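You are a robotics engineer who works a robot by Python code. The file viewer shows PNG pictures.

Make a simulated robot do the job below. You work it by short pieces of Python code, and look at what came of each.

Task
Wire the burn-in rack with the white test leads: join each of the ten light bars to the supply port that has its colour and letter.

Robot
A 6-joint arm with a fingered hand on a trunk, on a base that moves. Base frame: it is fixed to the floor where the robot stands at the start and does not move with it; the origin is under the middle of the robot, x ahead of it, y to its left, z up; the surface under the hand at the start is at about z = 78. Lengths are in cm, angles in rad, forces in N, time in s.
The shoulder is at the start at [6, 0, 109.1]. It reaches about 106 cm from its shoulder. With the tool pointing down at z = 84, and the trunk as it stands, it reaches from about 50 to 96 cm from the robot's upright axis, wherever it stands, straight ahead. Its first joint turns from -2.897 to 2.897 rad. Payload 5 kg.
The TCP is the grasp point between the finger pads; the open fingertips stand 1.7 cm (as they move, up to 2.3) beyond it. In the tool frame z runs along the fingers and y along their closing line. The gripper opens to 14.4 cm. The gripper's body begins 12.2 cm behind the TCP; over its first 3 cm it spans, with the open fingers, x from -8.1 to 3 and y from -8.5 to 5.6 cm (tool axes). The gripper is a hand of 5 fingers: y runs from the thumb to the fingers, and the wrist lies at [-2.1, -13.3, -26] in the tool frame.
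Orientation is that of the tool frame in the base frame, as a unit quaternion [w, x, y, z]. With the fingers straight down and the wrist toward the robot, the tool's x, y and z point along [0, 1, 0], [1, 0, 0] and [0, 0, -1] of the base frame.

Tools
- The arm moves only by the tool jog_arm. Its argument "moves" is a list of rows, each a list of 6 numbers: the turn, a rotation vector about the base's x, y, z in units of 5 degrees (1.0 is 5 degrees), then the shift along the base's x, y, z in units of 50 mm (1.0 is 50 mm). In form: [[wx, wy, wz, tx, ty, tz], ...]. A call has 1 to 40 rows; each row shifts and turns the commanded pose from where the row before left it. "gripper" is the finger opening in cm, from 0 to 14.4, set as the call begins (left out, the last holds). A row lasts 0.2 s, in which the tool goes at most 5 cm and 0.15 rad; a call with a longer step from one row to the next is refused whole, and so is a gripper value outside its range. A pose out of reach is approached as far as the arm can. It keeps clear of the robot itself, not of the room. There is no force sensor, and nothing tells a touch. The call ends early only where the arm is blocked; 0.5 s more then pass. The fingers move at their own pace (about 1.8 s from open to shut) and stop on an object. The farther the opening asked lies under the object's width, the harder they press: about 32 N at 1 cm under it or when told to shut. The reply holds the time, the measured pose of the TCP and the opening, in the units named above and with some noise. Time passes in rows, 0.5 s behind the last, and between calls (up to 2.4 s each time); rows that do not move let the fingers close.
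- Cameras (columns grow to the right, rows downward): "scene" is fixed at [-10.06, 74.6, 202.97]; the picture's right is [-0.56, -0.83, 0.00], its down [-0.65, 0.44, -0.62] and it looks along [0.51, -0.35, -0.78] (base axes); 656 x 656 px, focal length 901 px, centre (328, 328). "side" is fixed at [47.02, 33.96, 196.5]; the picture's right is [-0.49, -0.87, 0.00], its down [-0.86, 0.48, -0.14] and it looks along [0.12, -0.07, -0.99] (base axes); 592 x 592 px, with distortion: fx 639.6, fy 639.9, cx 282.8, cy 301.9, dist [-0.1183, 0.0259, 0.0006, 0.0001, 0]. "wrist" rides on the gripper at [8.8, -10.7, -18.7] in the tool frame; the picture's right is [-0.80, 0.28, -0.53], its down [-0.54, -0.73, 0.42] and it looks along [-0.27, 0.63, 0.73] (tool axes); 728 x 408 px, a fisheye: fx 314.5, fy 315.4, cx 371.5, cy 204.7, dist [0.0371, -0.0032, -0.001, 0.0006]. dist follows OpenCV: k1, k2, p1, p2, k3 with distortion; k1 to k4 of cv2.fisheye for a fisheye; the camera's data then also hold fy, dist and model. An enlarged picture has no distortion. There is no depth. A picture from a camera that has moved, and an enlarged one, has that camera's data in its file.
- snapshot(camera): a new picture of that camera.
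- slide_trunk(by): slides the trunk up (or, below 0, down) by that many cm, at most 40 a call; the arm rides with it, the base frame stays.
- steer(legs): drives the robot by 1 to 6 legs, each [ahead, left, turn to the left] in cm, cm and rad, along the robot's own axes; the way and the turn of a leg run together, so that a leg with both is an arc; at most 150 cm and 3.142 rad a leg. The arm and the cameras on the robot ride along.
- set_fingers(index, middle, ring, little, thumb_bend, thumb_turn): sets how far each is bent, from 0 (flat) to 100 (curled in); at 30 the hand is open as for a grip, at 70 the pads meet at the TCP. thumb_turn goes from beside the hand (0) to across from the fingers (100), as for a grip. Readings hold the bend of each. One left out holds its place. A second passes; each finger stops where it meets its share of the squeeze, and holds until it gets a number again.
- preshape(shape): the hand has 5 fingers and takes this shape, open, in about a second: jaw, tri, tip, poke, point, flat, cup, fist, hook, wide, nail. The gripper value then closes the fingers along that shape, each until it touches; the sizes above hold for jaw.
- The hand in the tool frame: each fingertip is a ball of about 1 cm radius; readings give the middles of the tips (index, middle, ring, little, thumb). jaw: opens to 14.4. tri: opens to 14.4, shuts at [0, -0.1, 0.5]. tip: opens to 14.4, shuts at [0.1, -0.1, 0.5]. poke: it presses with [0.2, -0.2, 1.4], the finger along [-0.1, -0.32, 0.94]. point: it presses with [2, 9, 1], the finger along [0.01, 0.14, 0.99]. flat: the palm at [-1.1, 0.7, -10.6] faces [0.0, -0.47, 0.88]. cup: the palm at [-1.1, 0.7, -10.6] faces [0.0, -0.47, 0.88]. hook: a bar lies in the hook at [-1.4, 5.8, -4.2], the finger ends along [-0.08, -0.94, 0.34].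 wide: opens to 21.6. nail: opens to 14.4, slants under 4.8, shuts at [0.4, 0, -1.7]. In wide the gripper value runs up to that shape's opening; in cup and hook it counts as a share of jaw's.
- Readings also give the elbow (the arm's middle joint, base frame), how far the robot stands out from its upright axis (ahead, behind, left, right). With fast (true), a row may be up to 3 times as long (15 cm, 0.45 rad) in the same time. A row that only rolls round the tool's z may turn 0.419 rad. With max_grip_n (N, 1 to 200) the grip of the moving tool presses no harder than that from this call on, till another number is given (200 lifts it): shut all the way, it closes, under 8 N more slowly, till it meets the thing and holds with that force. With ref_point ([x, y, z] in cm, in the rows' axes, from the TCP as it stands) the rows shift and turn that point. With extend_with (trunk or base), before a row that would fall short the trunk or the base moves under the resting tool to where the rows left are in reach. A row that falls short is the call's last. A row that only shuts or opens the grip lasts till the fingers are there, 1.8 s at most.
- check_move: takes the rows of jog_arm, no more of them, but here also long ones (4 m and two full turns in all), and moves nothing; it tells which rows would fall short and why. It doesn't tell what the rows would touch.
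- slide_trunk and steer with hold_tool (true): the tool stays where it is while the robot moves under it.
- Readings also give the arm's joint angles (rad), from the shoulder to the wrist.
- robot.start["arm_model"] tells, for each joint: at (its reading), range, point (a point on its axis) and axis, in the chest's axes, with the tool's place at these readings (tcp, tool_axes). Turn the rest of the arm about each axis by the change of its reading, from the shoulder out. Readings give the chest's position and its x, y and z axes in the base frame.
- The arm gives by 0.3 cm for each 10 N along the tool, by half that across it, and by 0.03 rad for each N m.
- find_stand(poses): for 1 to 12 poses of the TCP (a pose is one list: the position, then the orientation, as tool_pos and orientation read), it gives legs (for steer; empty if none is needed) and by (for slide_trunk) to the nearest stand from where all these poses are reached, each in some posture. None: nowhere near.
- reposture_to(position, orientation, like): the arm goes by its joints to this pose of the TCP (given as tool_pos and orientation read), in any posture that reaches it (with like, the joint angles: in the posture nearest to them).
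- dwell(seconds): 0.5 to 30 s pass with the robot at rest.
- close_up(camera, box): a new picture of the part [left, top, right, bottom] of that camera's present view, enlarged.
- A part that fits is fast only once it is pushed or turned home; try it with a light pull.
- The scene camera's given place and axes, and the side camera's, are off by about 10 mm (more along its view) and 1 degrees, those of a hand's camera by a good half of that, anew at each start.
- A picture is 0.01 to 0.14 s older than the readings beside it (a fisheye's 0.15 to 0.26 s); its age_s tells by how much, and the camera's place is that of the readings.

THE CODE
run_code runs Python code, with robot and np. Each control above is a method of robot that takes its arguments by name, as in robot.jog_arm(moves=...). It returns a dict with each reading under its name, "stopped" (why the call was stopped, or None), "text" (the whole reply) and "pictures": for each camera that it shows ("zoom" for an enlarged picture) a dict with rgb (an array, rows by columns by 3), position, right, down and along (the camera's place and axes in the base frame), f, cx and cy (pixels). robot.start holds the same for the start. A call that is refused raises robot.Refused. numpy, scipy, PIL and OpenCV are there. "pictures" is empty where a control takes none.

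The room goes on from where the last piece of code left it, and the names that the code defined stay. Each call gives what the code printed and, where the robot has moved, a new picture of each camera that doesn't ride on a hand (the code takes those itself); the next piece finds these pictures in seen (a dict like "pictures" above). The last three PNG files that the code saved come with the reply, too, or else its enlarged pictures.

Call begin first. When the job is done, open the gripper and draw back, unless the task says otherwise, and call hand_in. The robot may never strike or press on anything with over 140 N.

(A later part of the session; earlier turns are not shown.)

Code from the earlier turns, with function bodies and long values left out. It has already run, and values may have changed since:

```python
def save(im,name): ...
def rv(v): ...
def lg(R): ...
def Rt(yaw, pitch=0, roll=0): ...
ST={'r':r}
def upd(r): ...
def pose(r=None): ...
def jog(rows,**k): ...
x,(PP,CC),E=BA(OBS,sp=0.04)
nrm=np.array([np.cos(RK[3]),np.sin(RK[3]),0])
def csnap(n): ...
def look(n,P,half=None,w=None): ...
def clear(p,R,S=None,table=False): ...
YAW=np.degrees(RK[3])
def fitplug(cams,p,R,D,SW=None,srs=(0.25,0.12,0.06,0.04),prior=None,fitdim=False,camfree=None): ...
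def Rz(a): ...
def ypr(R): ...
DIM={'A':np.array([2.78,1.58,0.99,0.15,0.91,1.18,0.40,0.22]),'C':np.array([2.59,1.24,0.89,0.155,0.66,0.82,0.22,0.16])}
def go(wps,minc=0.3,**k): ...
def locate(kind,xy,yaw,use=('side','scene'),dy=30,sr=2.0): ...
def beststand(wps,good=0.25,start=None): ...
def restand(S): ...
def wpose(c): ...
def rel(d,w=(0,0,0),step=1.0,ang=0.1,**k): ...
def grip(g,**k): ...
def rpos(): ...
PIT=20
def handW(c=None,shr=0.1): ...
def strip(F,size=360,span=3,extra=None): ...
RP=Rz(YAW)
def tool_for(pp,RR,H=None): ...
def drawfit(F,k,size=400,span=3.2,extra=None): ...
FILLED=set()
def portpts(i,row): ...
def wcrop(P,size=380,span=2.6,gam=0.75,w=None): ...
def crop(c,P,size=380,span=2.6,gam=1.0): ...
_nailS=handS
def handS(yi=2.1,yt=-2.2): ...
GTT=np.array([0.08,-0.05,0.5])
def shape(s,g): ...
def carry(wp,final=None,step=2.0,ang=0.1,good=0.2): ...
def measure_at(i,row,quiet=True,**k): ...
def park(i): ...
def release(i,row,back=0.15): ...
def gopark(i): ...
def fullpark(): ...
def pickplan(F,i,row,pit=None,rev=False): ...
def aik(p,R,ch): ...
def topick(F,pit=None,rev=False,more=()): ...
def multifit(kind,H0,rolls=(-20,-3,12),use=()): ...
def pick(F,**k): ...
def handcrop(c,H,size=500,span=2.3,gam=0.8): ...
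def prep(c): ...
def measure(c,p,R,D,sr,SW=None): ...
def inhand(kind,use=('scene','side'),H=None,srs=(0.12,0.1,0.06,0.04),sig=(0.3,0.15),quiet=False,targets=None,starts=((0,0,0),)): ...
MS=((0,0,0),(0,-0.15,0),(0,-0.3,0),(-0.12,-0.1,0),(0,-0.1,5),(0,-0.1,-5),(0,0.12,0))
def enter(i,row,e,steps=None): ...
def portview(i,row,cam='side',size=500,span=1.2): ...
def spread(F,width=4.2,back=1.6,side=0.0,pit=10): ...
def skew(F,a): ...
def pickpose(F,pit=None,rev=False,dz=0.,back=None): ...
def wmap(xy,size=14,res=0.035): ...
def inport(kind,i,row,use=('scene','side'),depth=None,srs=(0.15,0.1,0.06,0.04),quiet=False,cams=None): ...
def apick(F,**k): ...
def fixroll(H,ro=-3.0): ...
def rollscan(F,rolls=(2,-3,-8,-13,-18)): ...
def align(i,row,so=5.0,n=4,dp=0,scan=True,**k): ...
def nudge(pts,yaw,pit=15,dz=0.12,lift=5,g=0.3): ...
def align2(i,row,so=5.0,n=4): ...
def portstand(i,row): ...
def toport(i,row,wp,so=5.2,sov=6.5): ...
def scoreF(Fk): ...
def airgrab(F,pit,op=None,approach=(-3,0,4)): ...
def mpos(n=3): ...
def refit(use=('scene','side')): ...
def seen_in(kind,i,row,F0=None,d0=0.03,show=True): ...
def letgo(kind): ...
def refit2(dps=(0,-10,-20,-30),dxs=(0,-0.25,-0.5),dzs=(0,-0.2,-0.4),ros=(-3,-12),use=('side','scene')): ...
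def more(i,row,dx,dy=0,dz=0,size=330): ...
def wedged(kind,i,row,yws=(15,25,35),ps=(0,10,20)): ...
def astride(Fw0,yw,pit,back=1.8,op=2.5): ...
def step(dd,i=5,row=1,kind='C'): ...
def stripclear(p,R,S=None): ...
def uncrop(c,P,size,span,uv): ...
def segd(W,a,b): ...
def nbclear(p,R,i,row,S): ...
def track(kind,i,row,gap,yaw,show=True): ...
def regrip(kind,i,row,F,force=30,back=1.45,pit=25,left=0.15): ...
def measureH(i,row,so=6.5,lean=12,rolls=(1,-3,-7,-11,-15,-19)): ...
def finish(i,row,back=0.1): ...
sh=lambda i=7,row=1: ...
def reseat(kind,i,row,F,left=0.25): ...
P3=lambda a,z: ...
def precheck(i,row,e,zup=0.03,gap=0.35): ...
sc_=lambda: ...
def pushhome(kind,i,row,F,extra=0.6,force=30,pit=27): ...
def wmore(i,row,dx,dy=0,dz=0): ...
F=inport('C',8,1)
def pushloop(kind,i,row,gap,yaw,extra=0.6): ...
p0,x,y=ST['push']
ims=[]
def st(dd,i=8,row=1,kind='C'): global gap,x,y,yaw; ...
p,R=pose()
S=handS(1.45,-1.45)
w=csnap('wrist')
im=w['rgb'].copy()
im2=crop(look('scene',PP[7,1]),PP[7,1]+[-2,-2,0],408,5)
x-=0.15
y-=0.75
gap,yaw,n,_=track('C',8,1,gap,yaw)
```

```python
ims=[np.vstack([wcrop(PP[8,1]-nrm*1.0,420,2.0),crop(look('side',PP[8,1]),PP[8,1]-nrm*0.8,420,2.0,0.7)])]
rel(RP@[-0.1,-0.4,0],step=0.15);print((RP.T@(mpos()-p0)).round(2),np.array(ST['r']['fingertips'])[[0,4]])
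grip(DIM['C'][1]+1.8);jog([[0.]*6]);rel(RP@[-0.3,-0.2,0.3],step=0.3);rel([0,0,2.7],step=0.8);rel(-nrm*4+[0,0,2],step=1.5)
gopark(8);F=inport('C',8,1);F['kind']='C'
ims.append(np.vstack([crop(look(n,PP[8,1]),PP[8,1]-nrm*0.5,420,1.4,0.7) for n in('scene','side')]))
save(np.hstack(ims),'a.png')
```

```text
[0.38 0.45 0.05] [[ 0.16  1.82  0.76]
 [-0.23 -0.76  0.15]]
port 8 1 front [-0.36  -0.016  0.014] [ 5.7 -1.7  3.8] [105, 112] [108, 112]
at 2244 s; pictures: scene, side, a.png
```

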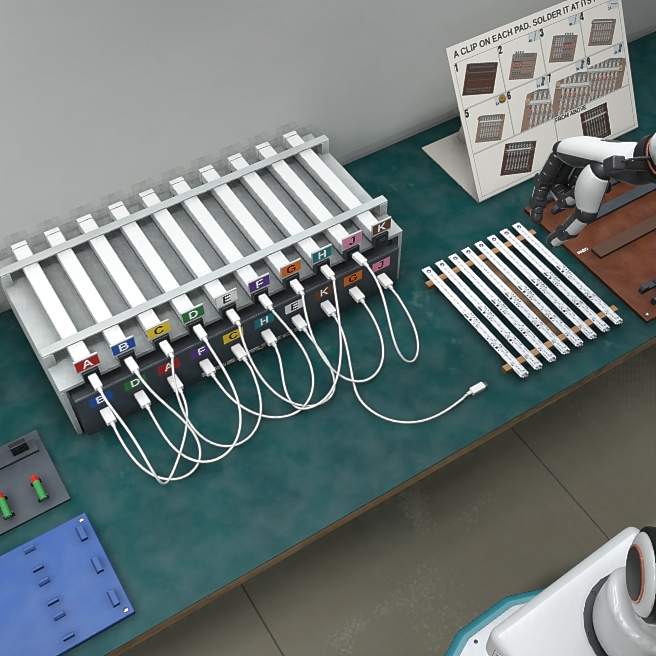

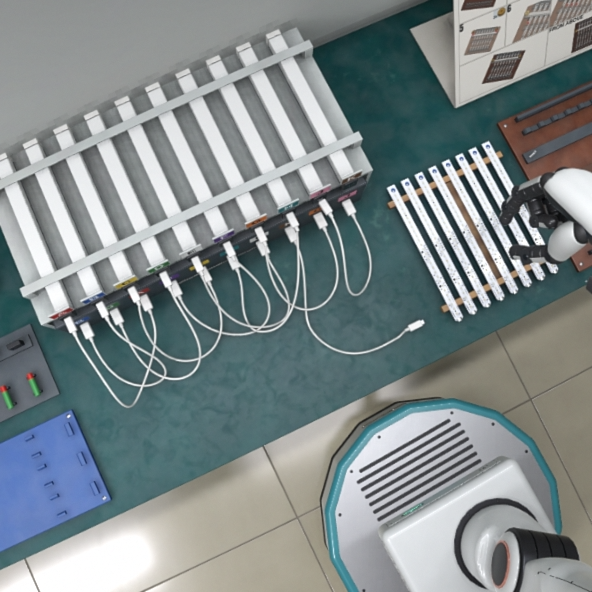

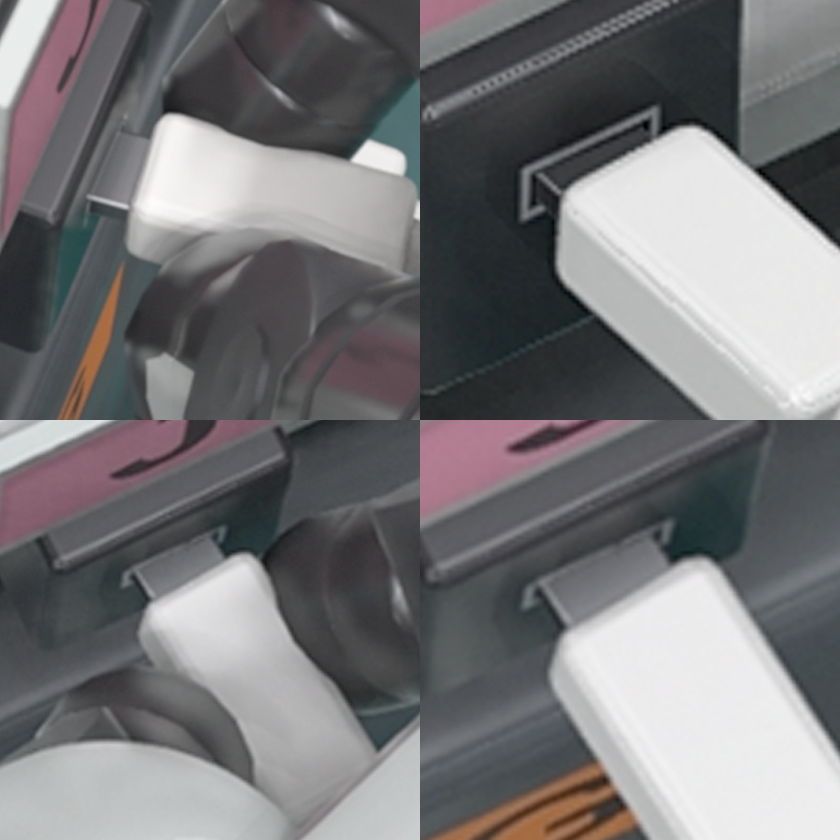

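```python
def regrip(kind,i,row,F,force=30,back=1.6,pit=25,left=0.1,dyaw=-6):
    D=DIM[kind];Ri=Rt(YAW+dyaw,pit);Gq=F['p']-F['R'][:,0]*back;t=Gq-Ri@GTT
    wp=[(t+[0,0,5]-nrm*7,Ri),(t+[0,0,2.5]-nrm*1.0,Ri)]
    S=beststand(wp+[(t+nrm,Ri)],start=pose())
    if S[2]<0.15 and S[1]>S[2]+0.03: print('restand',S);restand(S[0])
    go(wp[:1]);shape('tip',D[1]+1.2)
    if i>0: print('neighbour',nbclear(t+nrm*0.6,Ri,i-1,row,handS(2.2,-2.2)))
    go(wp[1:],step=1.5);go([(t-nrm*0.1,Ri)],step=0.7,minc=0.05);upd(robot.dwell(seconds=0.5))
    ds=[]
    for k in range(2):
        w=csnap('wrist');c=look('wrist',Gq,w=w);pt,Rt_=wpose(c)
        Fw=fitplug([c],F['p'],F['R'],D,SW=handW(c),prior=lambda p,R:np.r_[(p[2]-F['p'][2])/0.02,(p-F['p'])/0.12,lg(F['R'].T@R)/0.01],srs=(0.2,0.1,0.05))
        ft=np.array(ST['r']['fingertips']);mid=(ft[0]+ft[4])/2+[0,0.075,0];mid[[0,2]]=GTT[[0,2]]
        ok=Fw['n'][0]>35 and np.linalg.norm(Fw['p']-F['p'])<0.3
        ds.append((Fw['p'] if ok else F['p'])-F['R'][:,0]*back-(pt+Rt_@mid))
    d=np.mean(ds,0);d[2]=Gq[2]-0.04-(mpos(4)[2]+(Rt_@mid)[2])
    print('regrip shift',(RP.T@d).round(2),Fw['n'],ok)
    rel(d+RP[:,1]*left);grip(0,max_grip_n=force);r=jog([[0.]*6]*2)
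    if r['grip_width']<0.25: raise RuntimeError('regrip empty')
Ri=Rt(YAW-6,27);t=F['p']-F['R'][:,0]*1.6-Ri@GTT;nb=nbclear(t+nrm*0.6,Ri,7,1,handS(2.2,-2.2));print(nb);assert min(nb)>0.2
regrip('C',8,1,F,pit=27,left=0.15);p0=mpos();x=y=0;gap,yaw=0.36,5;ims=[]
st([0,0.1,0])
for k in range(6):
    if (gap<0.04 and abs(yaw)<2.5) or abs(yaw)>11 or x-(mpos()-p0)@nrm>0.6: break
    st([0.2,np.clip(0.03*yaw,-0.12,0.12),0])
save(np.hstack(ims),'c.png')
```

```text
[1.37, 1.85, 2.23]
neighbour [1.37, 1.85, 2.23]
regrip shift [ 0.11  0.02 -0.05] [78] True
cmd 0 0.1 hand [ 0.01  0.03 -0.01]
  plug [-0.38 -0.02  0.  ] [ 5.3 -1.2  0.2] [54, 75] [61, 85] w 0.65
cmd 0.2 0.22 hand [0.11 0.05 0.03]
  plug [-0.35 -0.01 -0.  ] [ 4.4 -0.5  0.4] [70, 73] [74, 86] w 0.65
cmd 0.4 0.34 hand [0.13 0.13 0.04]
  plug [-0.34 -0.01  0.  ] [ 4.3 -0.3  0.6] [49, 71] [54, 88] w 0.65
cmd 0.6 0.46 hand [ 0.39  0.29 -0.04]
  plug [ 0.01  0.03 -0.  ] [-0.6  0.6  1.6] [66, 60] [72, 77] w 0.64
at 2261 s; pictures: scene, side, c.png
```

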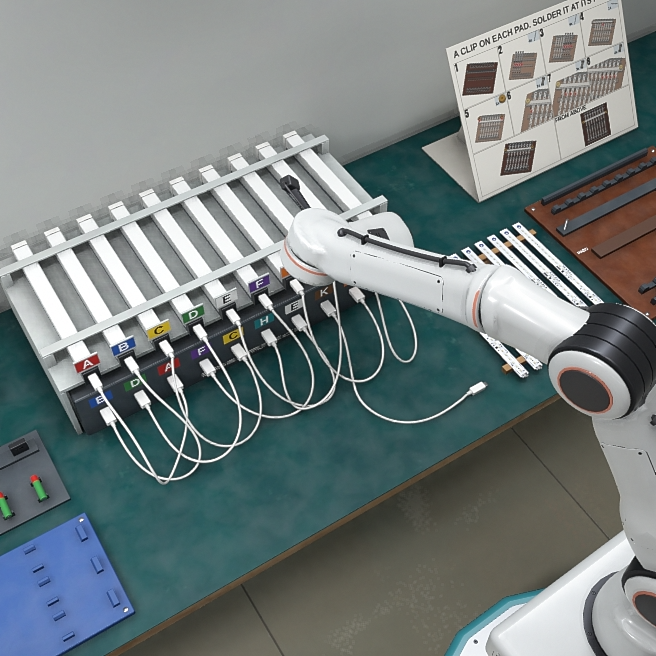

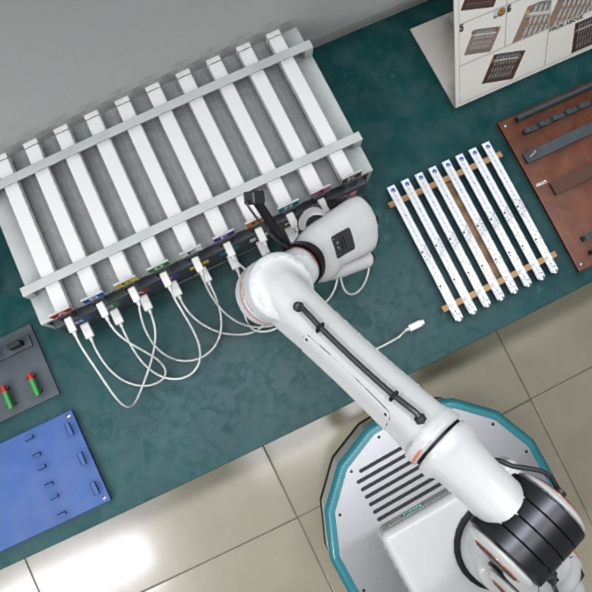

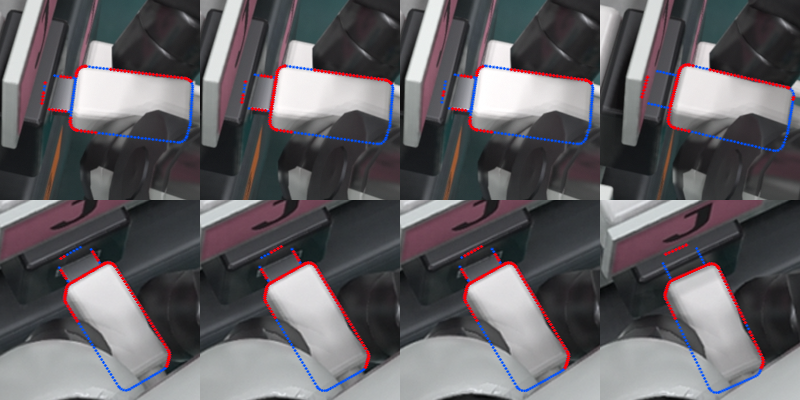

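```python
st([0.25,-0.03,0]);rel(RP@[-0.3,-0.08,0],step=0.15);letgo('C');gopark(8);F=inport('C',8,1);save(strip(F,300,3,portpts(8,1)),'b.png')
assert sum(F['n'])>150 and (RP.T@(F['p']-PP[8,1]))[0]>-0.03
FILLED.add((8,1));fullpark()
F=locate('C',(45,5.8),-92);F['kind']='C';print(stripclear(*pickpose(F),_nailS(1.9,-2)))
topick(F);Fh=apick(F,force=14);print(ST['r']['grip_width'],rpos());Fh=refit()
save(strip(Fh,300,2.5),'a.png')
```

```text
cmd 0.85 0.43 hand [ 0.49  0.33 -0.04]
  plug [ 0.02  0.03 -0.  ] [-0.2  1.3  1.8] [48, 58] [54, 75] w 0.64
port 8 1 front [0.013 0.034 0.007] [-0.1 -1.2  4.2] [101, 103] [101, 110]
[(0.95, array([45.  ,  5.94]), np.int64(-92)), (0.94, array([45.  ,  5.94]), np.int64(-92))]
C front [44.95   4.614 78.33 ] [-93.7  -0.5   1.4] [109, 116] [113, 116]
(6.26, 24)
restand (array([-4.16, 12.02, 90.  ]), np.float64(0.25), np.float64(0.19), np.float64(0.65))
stand [-4.14 12.07 90.09] tool moved [ 0.12 -0.03 -0.03]
skew 0 (7.28, 81)
hover fit [-0.001  0.134  0.043] [-93.7   0.   -0.1] [72] [72]
down: aim 77.5 read 77.68 77.45
width 0.82 0.66
in hand [ 1.516  0.04  -0.138] ypr [  1.9  -4.5 -28.4] pinch [-1.707 -0.363  0.869] [49] [51]
refit [ 1.604 -0.205 -0.377] [ 3.5 -1.6 -1.6] [60] [63]
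0.66 [45.08  6.07 80.43]
refit [ 1.582 -0.19  -0.349] [ 4.  -1.  -2.2] [79, 0] [81, 0] 74
at 2292 s; pictures: scene, side, b.png, a.png
```

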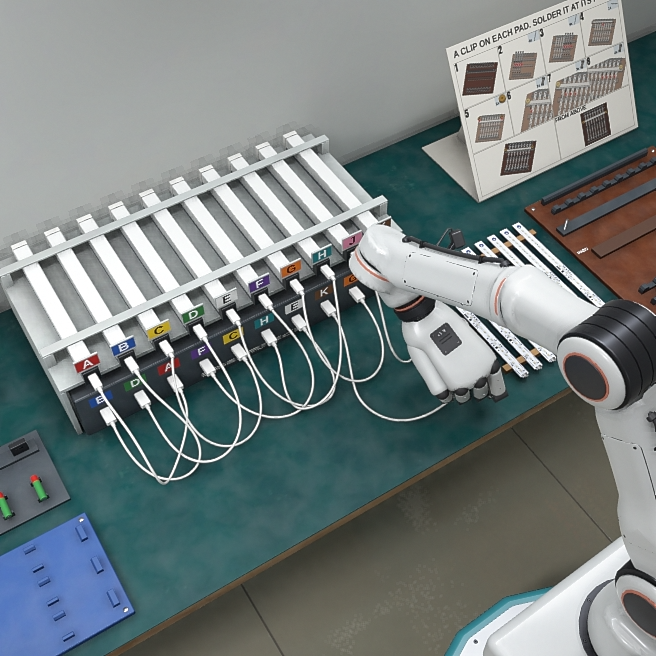

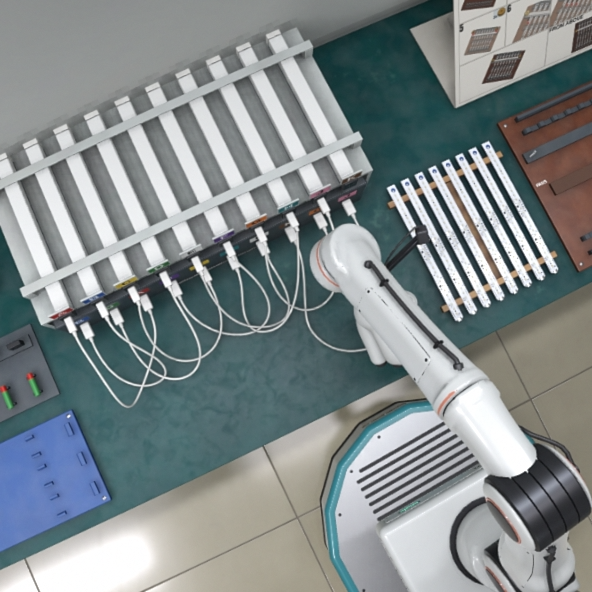

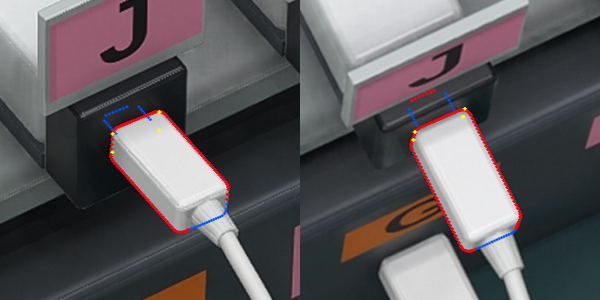

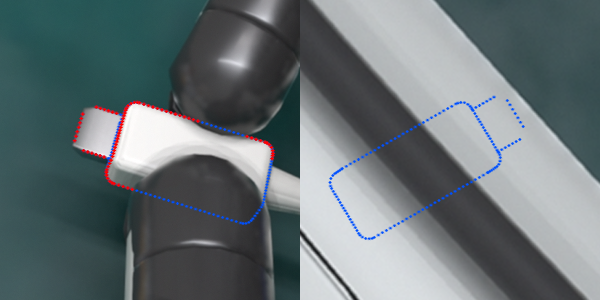

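```python
F,e=toport(9,1,[[([45.5,6,88],Rz(-85)),([50,6,96],Rz(-55))],[([58,5,99],Rz(-20))]],so=6.0,sov=7.0)
Fs=rollscan(F,(1,-3,-7,-11,-15));print([round(k['score']) for k in Fs],ST['r']['grip_width'])
```

```text
tip [-6.285 -2.74   1.111] [-1.8 15.  -1.3] in hand [ 1.611 -0.111 -0.245] [ 2.3  2.  -3.9] anch 1 [43, 59] [46, 59] sd [0.01  0.027 0.057]
rollscan [75, 85, 82, 71, 67, 71] [ 1.604 -0.105 -0.237] [ 2.5  2.8 -3. ] [43, 60]
tip [-5.333  0.122 -0.068] [ 1.3 -0.8  0.2] in hand [ 1.573 -0.148 -0.22 ] [ 3.6  1.8 -3.1] anch 1 [54] [55] sd [0.005 0.014 0.029]
tip [-5.377  0.089  0.086] [ 0.6 -0.3 -0.1] in hand [ 1.565 -0.205 -0.188] [ 3.8  1.9 -3.1] anch 1 [56, 9] [56, 9] sd [0.005 0.012 0.025]
tip [-5.399  0.053  0.011] [-0.4  0.1  0.1] in hand [ 1.564 -0.204 -0.186] [ 3.7  1.8 -3. ] anch 1 [56, 9] [57, 9] sd [0.005 0.012 0.026]
[51, 56, 63, 64, 56] 0.56
at 2304 s; pictures: scene, side, c.png
```

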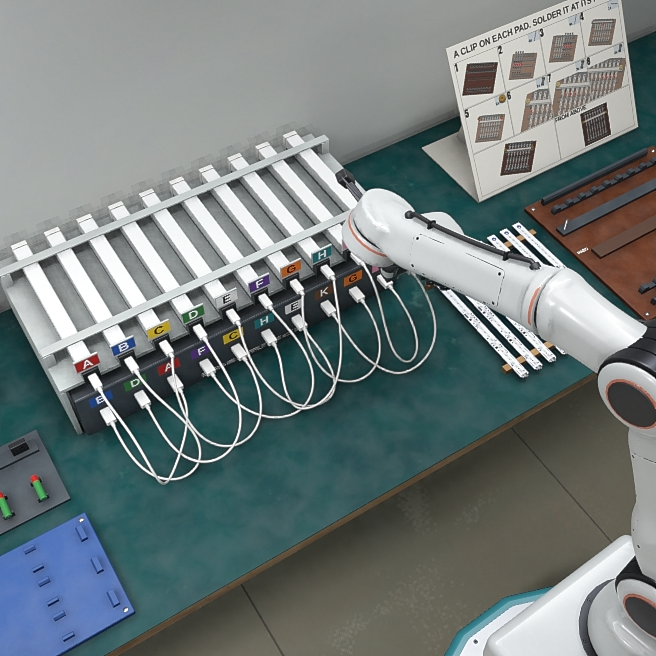

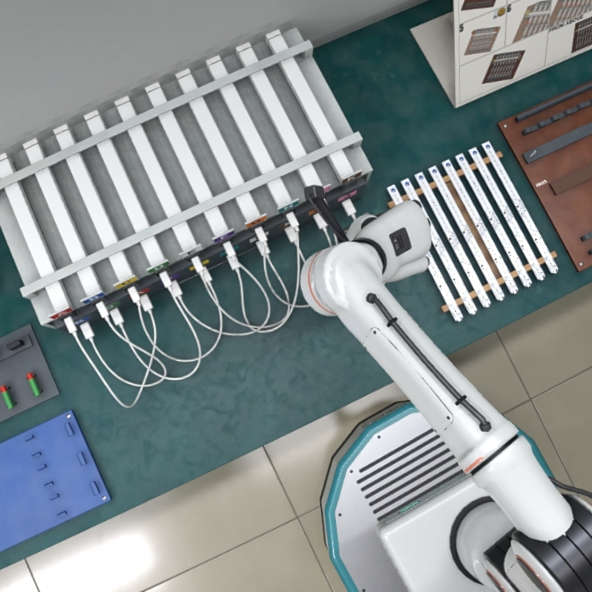

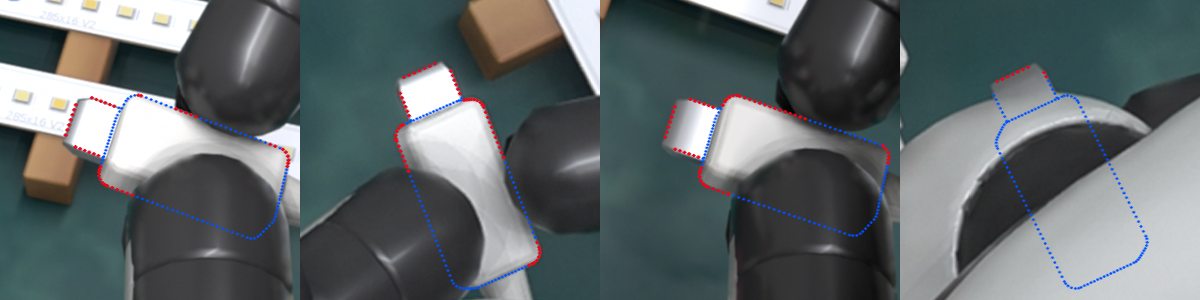

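```python
go([tool_for(PP[9,1]-8*nrm+RP[:,1]*0.8+[0,0,1.0],RP@rv([0,-np.radians(20),0]))],step=1)
F,e,a=measure_at(9,1,starts=MS,sig=(0.2,np.array([0.1,0.1,0.08])))
Fs=rollscan(F,(1,-3,-6,-9,-12,-15));Fb=max(Fs,key=lambda k:k['score']);print([round(k['score']) for k in Fs],Fb['H'][0],ypr(Rt(0,PIT)@Fb['H'][1]),Fb['n'],ST['r']['grip_width'])
save(strip(Fb,400,2.3),'a.png')
```

```text
tip [-7.261  0.793  1.203] [-1.6 21.6 -6.2] in hand [ 1.599 -0.17  -0.142] [  2.4   3.3 -10. ] anch 1 [70, 68] [72, 69] sd [0.01  0.02  0.042]
[89, 98, 111, 123, 120, 108] [ 1.592 -0.161 -0.126] [ 2.3  3.3 -9. ] [70, 68] 0.46
at 2306 s; pictures: scene, side, a.png
```

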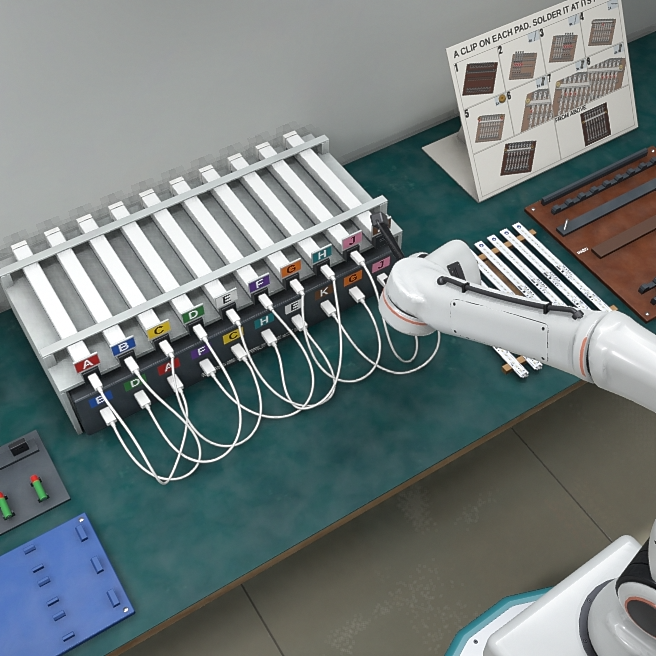

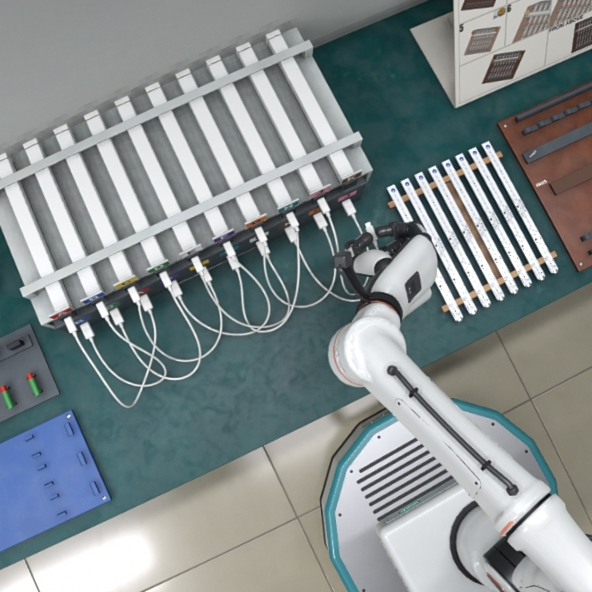

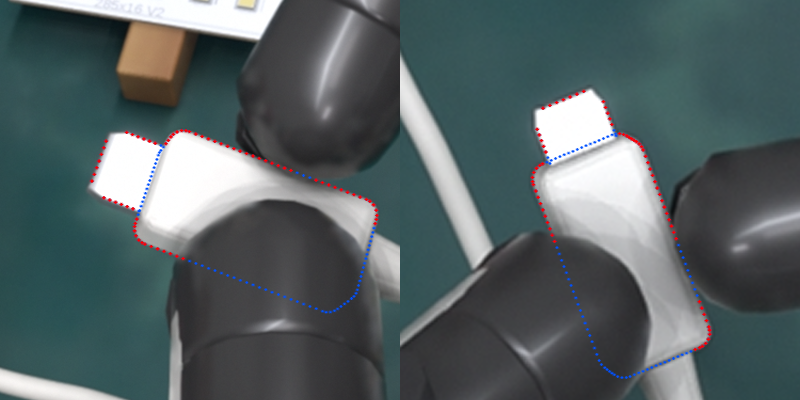

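```python
ST['H']=F['H'];F,e=align2(9,1,so=6.2)
H0=ST['H'];es=[e]
for k in range(3):
    ST['H']=H0;F_,e_,a_=measure_at(9,1,sig=(0.025,np.array([0.01,0.015,0.015])),srs=(0.08,0.06,0.04));es.append(e_)
e=np.mean(es,0);print(e)
F2,e2,dH,im=precheck(9,1,e*[1,1.2,1.2],zup=0.07);ims=[]
if np.linalg.norm(dH)<0.15:
    for dx,dz in ((0.3,0),(0.15,0),(0.13,0.02)): ims.append(wmore(9,1,dx,0,dz))
save(np.hstack(ims),'a.png')
```

```text
tip [-5.474 -0.029 -0.048] [ 0.2 -0.3 -0.1] in hand [ 1.589 -0.15  -0.141] [  2.3   2.7 -10.1] anch 1 [61] [62] sd [0.005 0.01  0.03 ]
tip [-5.489  0.001 -0.077] [ 0.8 -1.  -0.2] in hand [ 1.559 -0.169 -0.121] [  2.8   1.8 -10.2] anch 1 [63] [64] sd [0.005 0.01  0.029]
tip [-5.494  0.005 -0.081] [ 0.8 -1.  -0.2] in hand [ 1.558 -0.169 -0.12 ] [  2.8   1.8 -10.2] anch 1 [63] [64] sd [0.005 0.01  0.029]
tip [-5.494  0.005 -0.079] [ 0.7 -1.  -0.1] in hand [ 1.558 -0.169 -0.122] [  2.7   1.9 -10.2] anch 1 [63] [64] sd [0.005 0.01  0.029]
[-5.488 -0.004 -0.071]
tip [-0.358 -0.049  0.118] [ 0.5 -2.  -0.6] in hand [ 1.547 -0.158 -0.1  ] [  2.4   1.2 -10.3] anch 0 [56] [56] sd [0.008 0.017 0.054]
tip moved in hand [-0.03  0.02 -0.07] False
aim -0.05 tip [-0.12 -0.12  0.05] [-0.6 -4.5  0.3] slip [-0.04  0.01  0.03] [37] 0.48
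aim 0.1 tip [-0.05 -0.01 -0.04] [ 0.5 -2.9 -0.3] slip [-0.01  0.01  0.07] [34] 0.48
aim 0.23 tip [ 0.    0.05 -0.  ] [ 1.2 -2.4  0.6] slip [0.09 0.03 0.1 ] [33] 0.48
at 2314 s; pictures: scene, side, a.png
```

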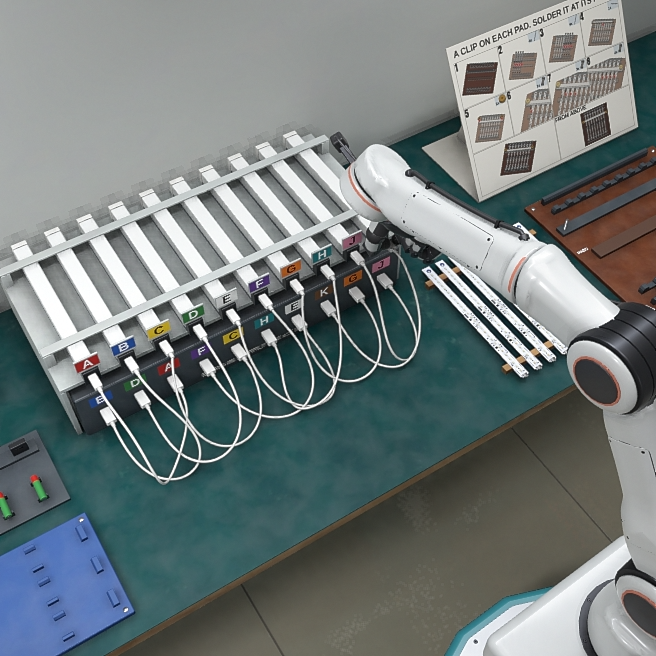

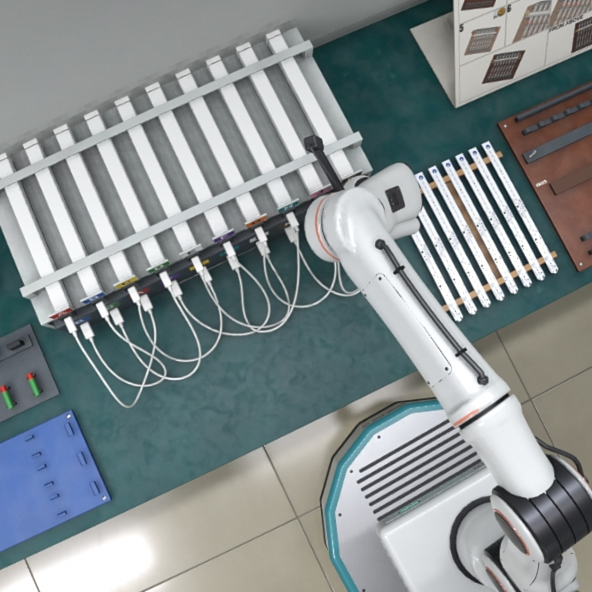

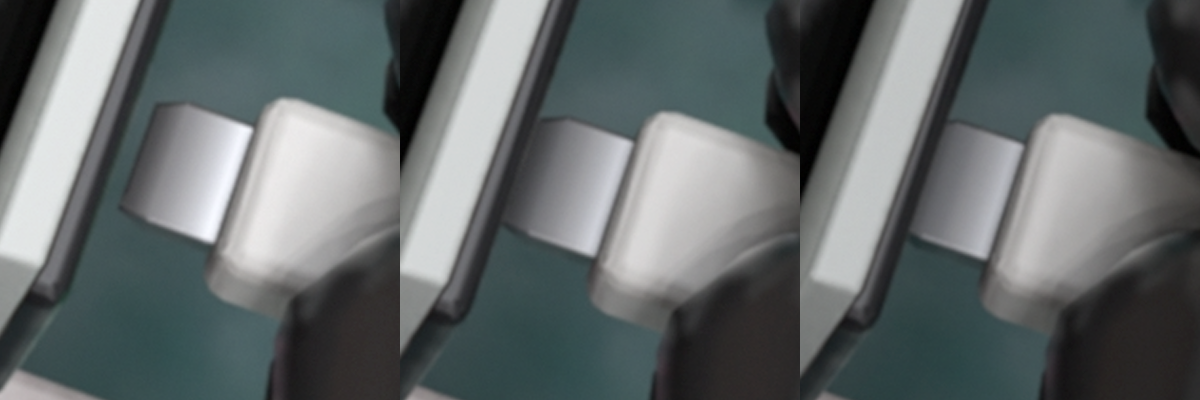

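```python
ims=[wmore(9,1,0.12,0,0.0),wmore(9,1,0.12,0,0.0)]
save(np.hstack(ims+[crop(look('scene',PP[9,1]),PP[9,1]-nrm*1,400,2.5,0.7)]),'a.png')
```

```text
aim 0.35 tip [0.17 0.11 0.23] [ 2.9 -0.5  1.4] slip [0.08 0.07 0.03] [34] 0.46
aim 0.47 tip [0.25 0.1  0.27] [3.6 0.3 2.1] slip [0.18 0.07 0.04] [30] 0.45
at 2315 s; pictures: scene, side, a.png
```

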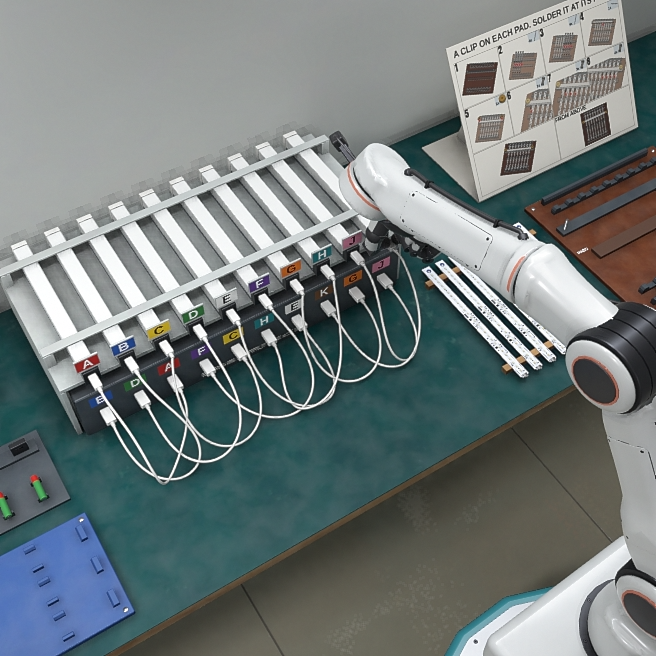

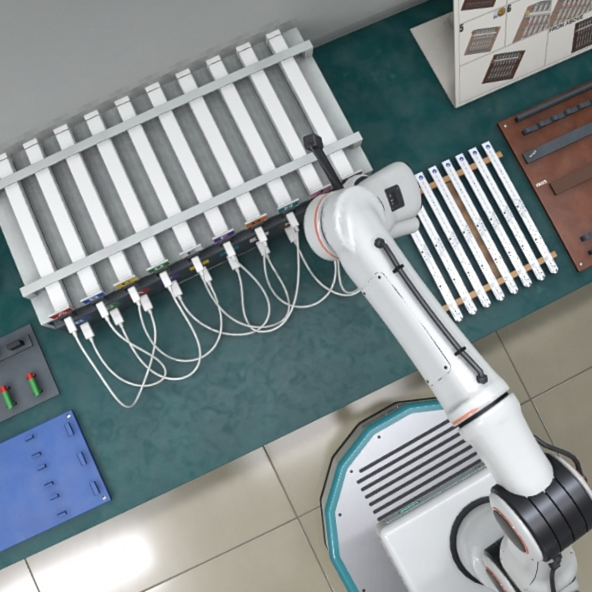

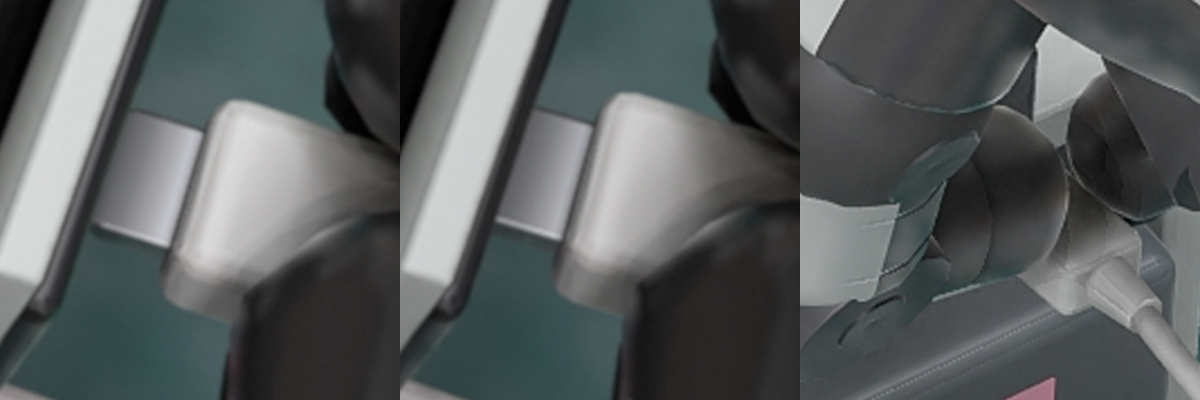

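```python
im0=wmore(9,1,0.1,0,0.0)
release(9,1,0.03);gopark(9);F=inport('C',9,1);F['kind']='C';save(np.hstack([im0,strip(F,400,3,portpts(9,1))]),'b.png')
```

```text
aim 0.57 tip [0.28 0.07 0.31] [3.1 1.3 2.1] slip [0.2  0.06 0.03] [32] 0.45
port 9 1 front [ 0.002 -0.026  0.007] [ 4.6 33.9 -0.8] [66, 53] [77, 59]
at 2325 s; pictures: scene, side, b.png
```

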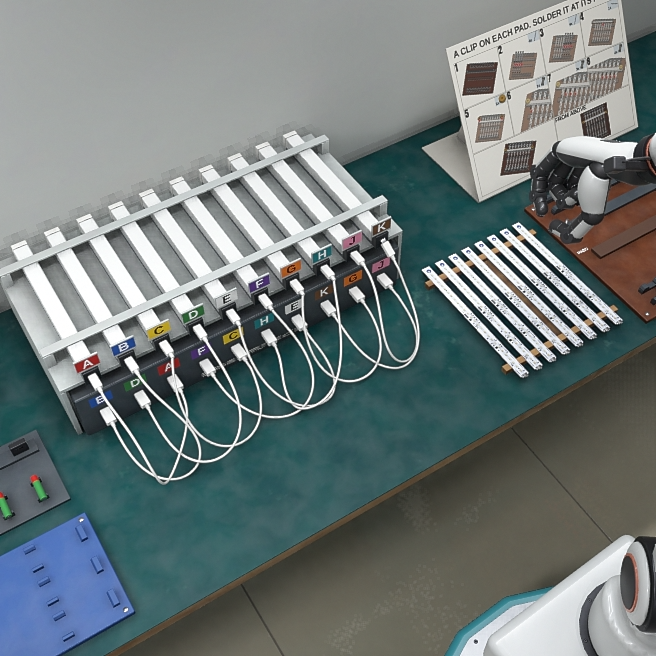

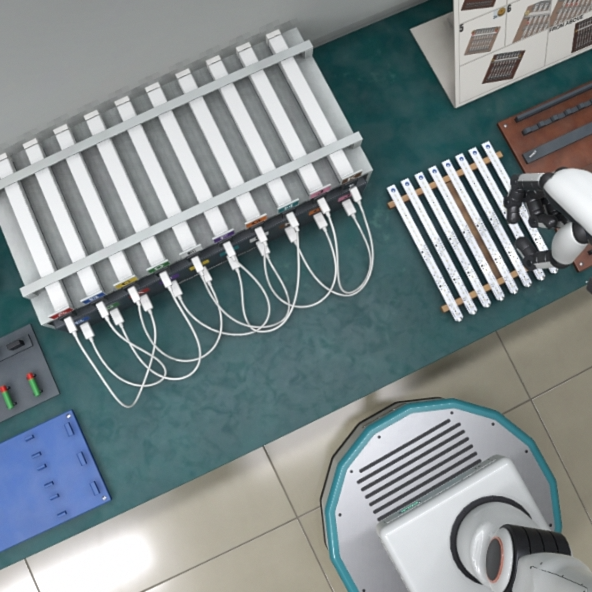

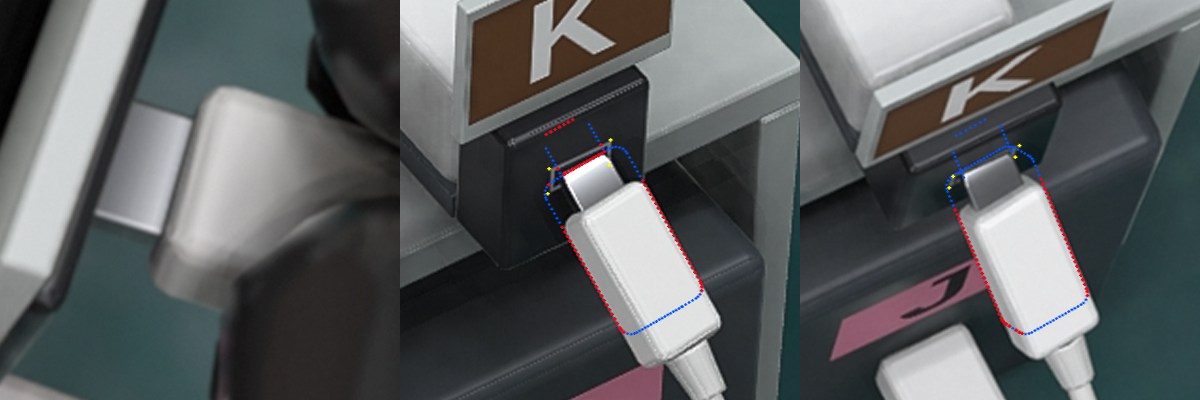

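```python
Fw0=wedged('C',9,1,yws=(-5,5),ps=(25,35,42));save(strip(Fw0,400,3,portpts(9,1)),'b.png')
a=ypr(Fw0['R']);print(a)
Fw,d,pt,Rt_=astride(Fw0,a[0]-2,a[1]+21,back=1.75,op=2.6)
P=PP[9,1];save(np.hstack([drawfit(Fw,0,400,3),crop(look('side',P),P-nrm*1,400,3,0.7),crop(look('scene',P),P-nrm*1,400,3,0.7)]),'a.png')
```

```text
(array([ 0.068, -0.02 ,  0.041]), array([ 7.8, 39.8, -2.5])) [97, 92] [102, 96] 179
[ 4.5 39.8 -2.5]
restand (array([-12.,  12.,  78.]), np.float64(0.28), np.float64(-0.15), np.float64(0.49))
stand [-11.96  12.04  77.99] tool moved [0.02 0.01 0.07]
clear (0.48, 0)
shift [ 0.19  0.03 -0.12] [115] [121] [ 0.139 -0.092  0.097]
at 2341 s; pictures: scene, side, b.png, a.png
```

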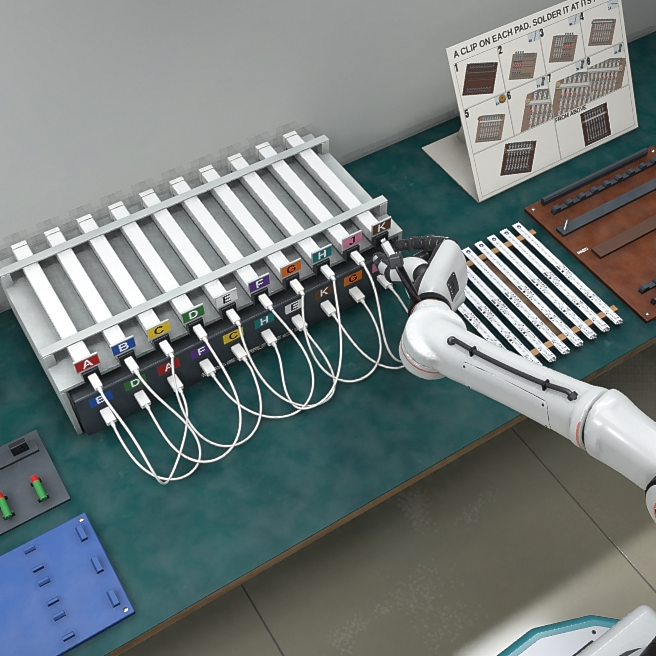

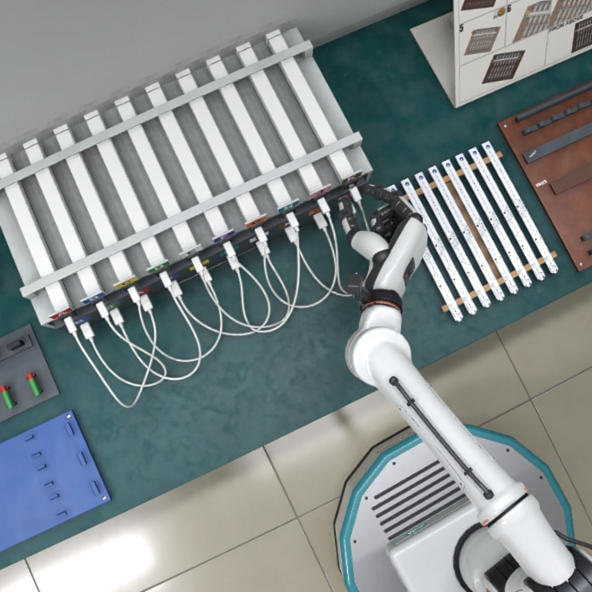

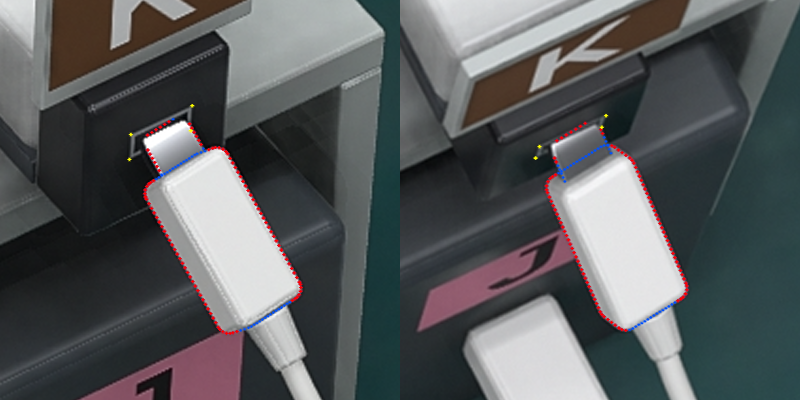

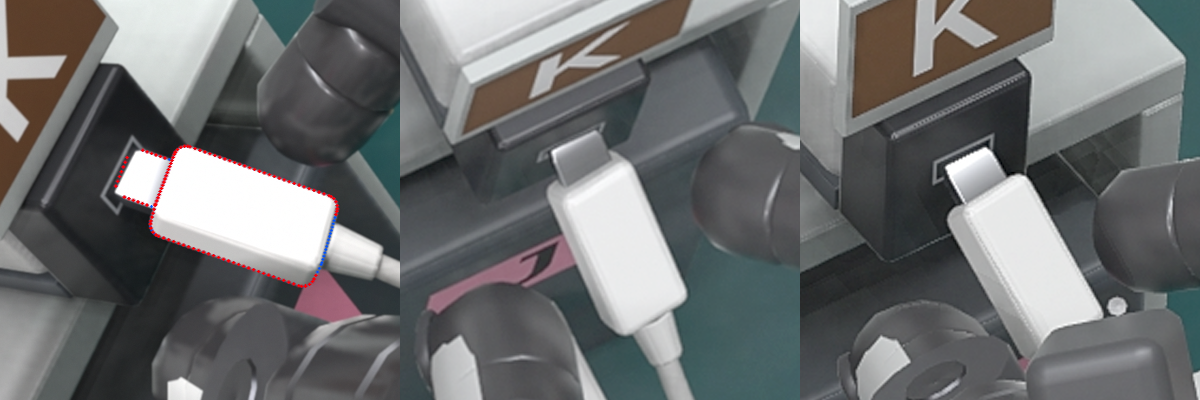

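```python
d2=d+[0,0,0.03];rel(d2,step=0.2)
r=grip(0,max_grip_n=10);r=jog([[0.]*6]*2);print(r['grip_width'])
r=grip(0,max_grip_n=30);r=jog([[0.]*6]*2);print(r['grip_width'])
assert r['grip_width']>0.5
ST['H']=(Rt_.T@(Fw['p']-(pt+d2)),Rt_.T@Fw['R']);ST['kind']='C';print(ST['H'][0],ypr(Rt(0,PIT)@ST['H'][1]))
im=wcrop(P-nrm*1.1,400,3)
rel(-Fw['R'][:,0]*1.0,step=0.3);rel(-nrm*3+[0,0,0.8],step=0.8)
GT=GTT.copy()
carry([(PP[9,1]-7*nrm+RP[:,1]*0.8+[0,0,1.0],RP@rv([0,-np.radians(18),0]))],final=(PP[9,1],RP),step=1,ang=0.08)
F,e,a=measure_at(9,1,starts=MS,sig=(0.2,np.array([0.12,0.12,0.12])),scene=True)
Fs=rollscan(F,(5,1,-3,-7,-11));Fb=max(Fs,key=lambda k:k['score']);print([round(k['score']) for k in Fs],Fb['H'][0],ypr(Rt(0,PIT)@Fb['H'][1]),Fb['n'])
save(np.hstack([im,strip(Fb,400,2.3)]),'a.png')
```

```text
0.62
0.52
[ 1.779 -0.065  1.135] [ 0.7 -3.  -0. ]
tip [-6.265  0.949  1.388] [ 3.4 19.9 -0. ] in hand [ 1.826 -0.177  0.993] [ 3.9 -1.3  1. ] anch 1 [77, 71] [78, 78] sd [0.011 0.018 0.034]
[117, 126, 114, 96, 85] [ 1.826 -0.175  0.997] [ 4.  -1.3  1. ] [77, 71]
at 2349 s; pictures: scene, side, a.png
```

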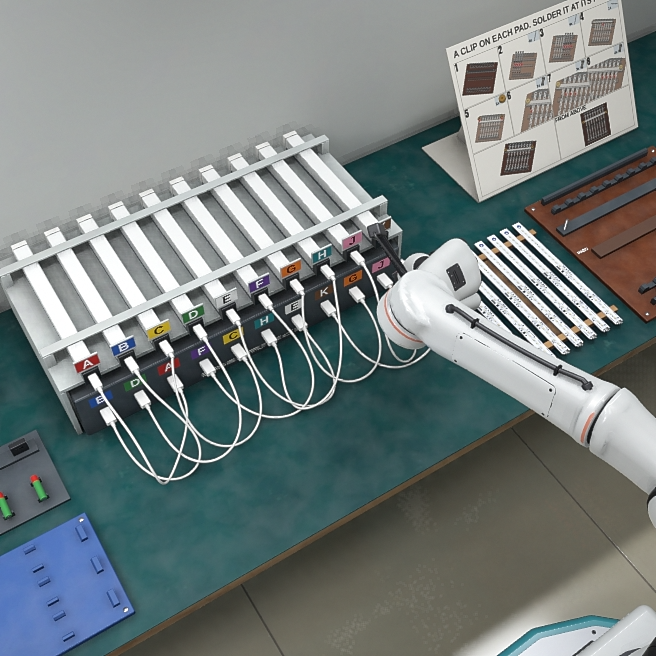

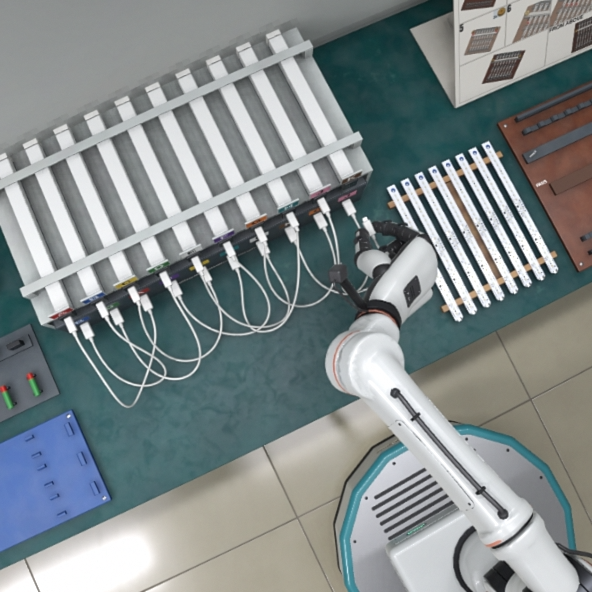

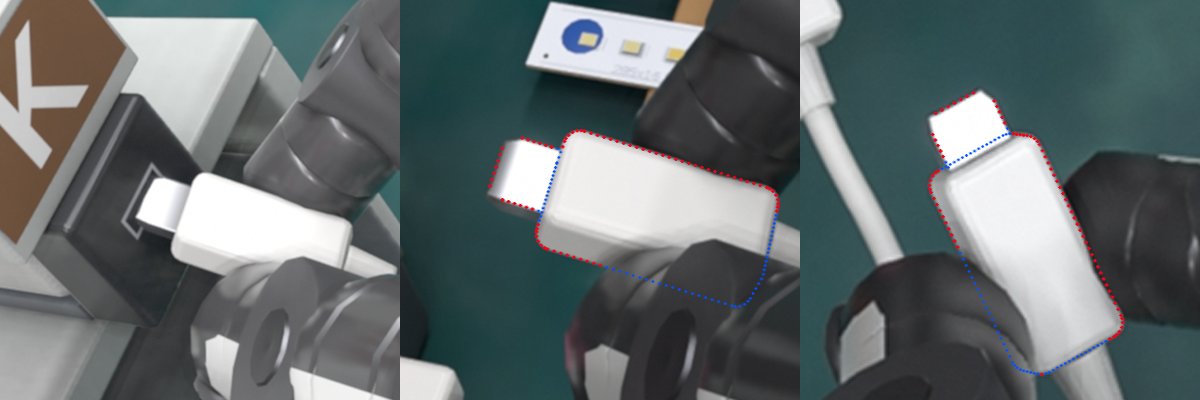

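```python
ST['H']=Fb['H'];print(ST['kind'],DIM['C'])
F,e=align2(9,1,so=6)
save(strip(F,450,2.3),'a.png')
```

```text
C [2.586 1.237 0.914 0.186 0.66  0.82  0.22  0.16 ]
tip [-5.453 -0.023  0.11 ] [ 0.   0.5 -0.1] in hand [ 1.836 -0.161  0.995] [ 4.1 -0.9  0.9] anch 1 [77, 73] [79, 77] sd [0.003 0.012 0.023]
tip [-5.303 -0.019 -0.003] [ 0.2 -0.1 -0.3] in hand [ 1.837 -0.165  0.988] [ 4.2 -0.7  0.9] anch 1 [75, 71] [77, 72] sd [0.004 0.012 0.023]
at 2351 s; pictures: scene, side, a.png
```

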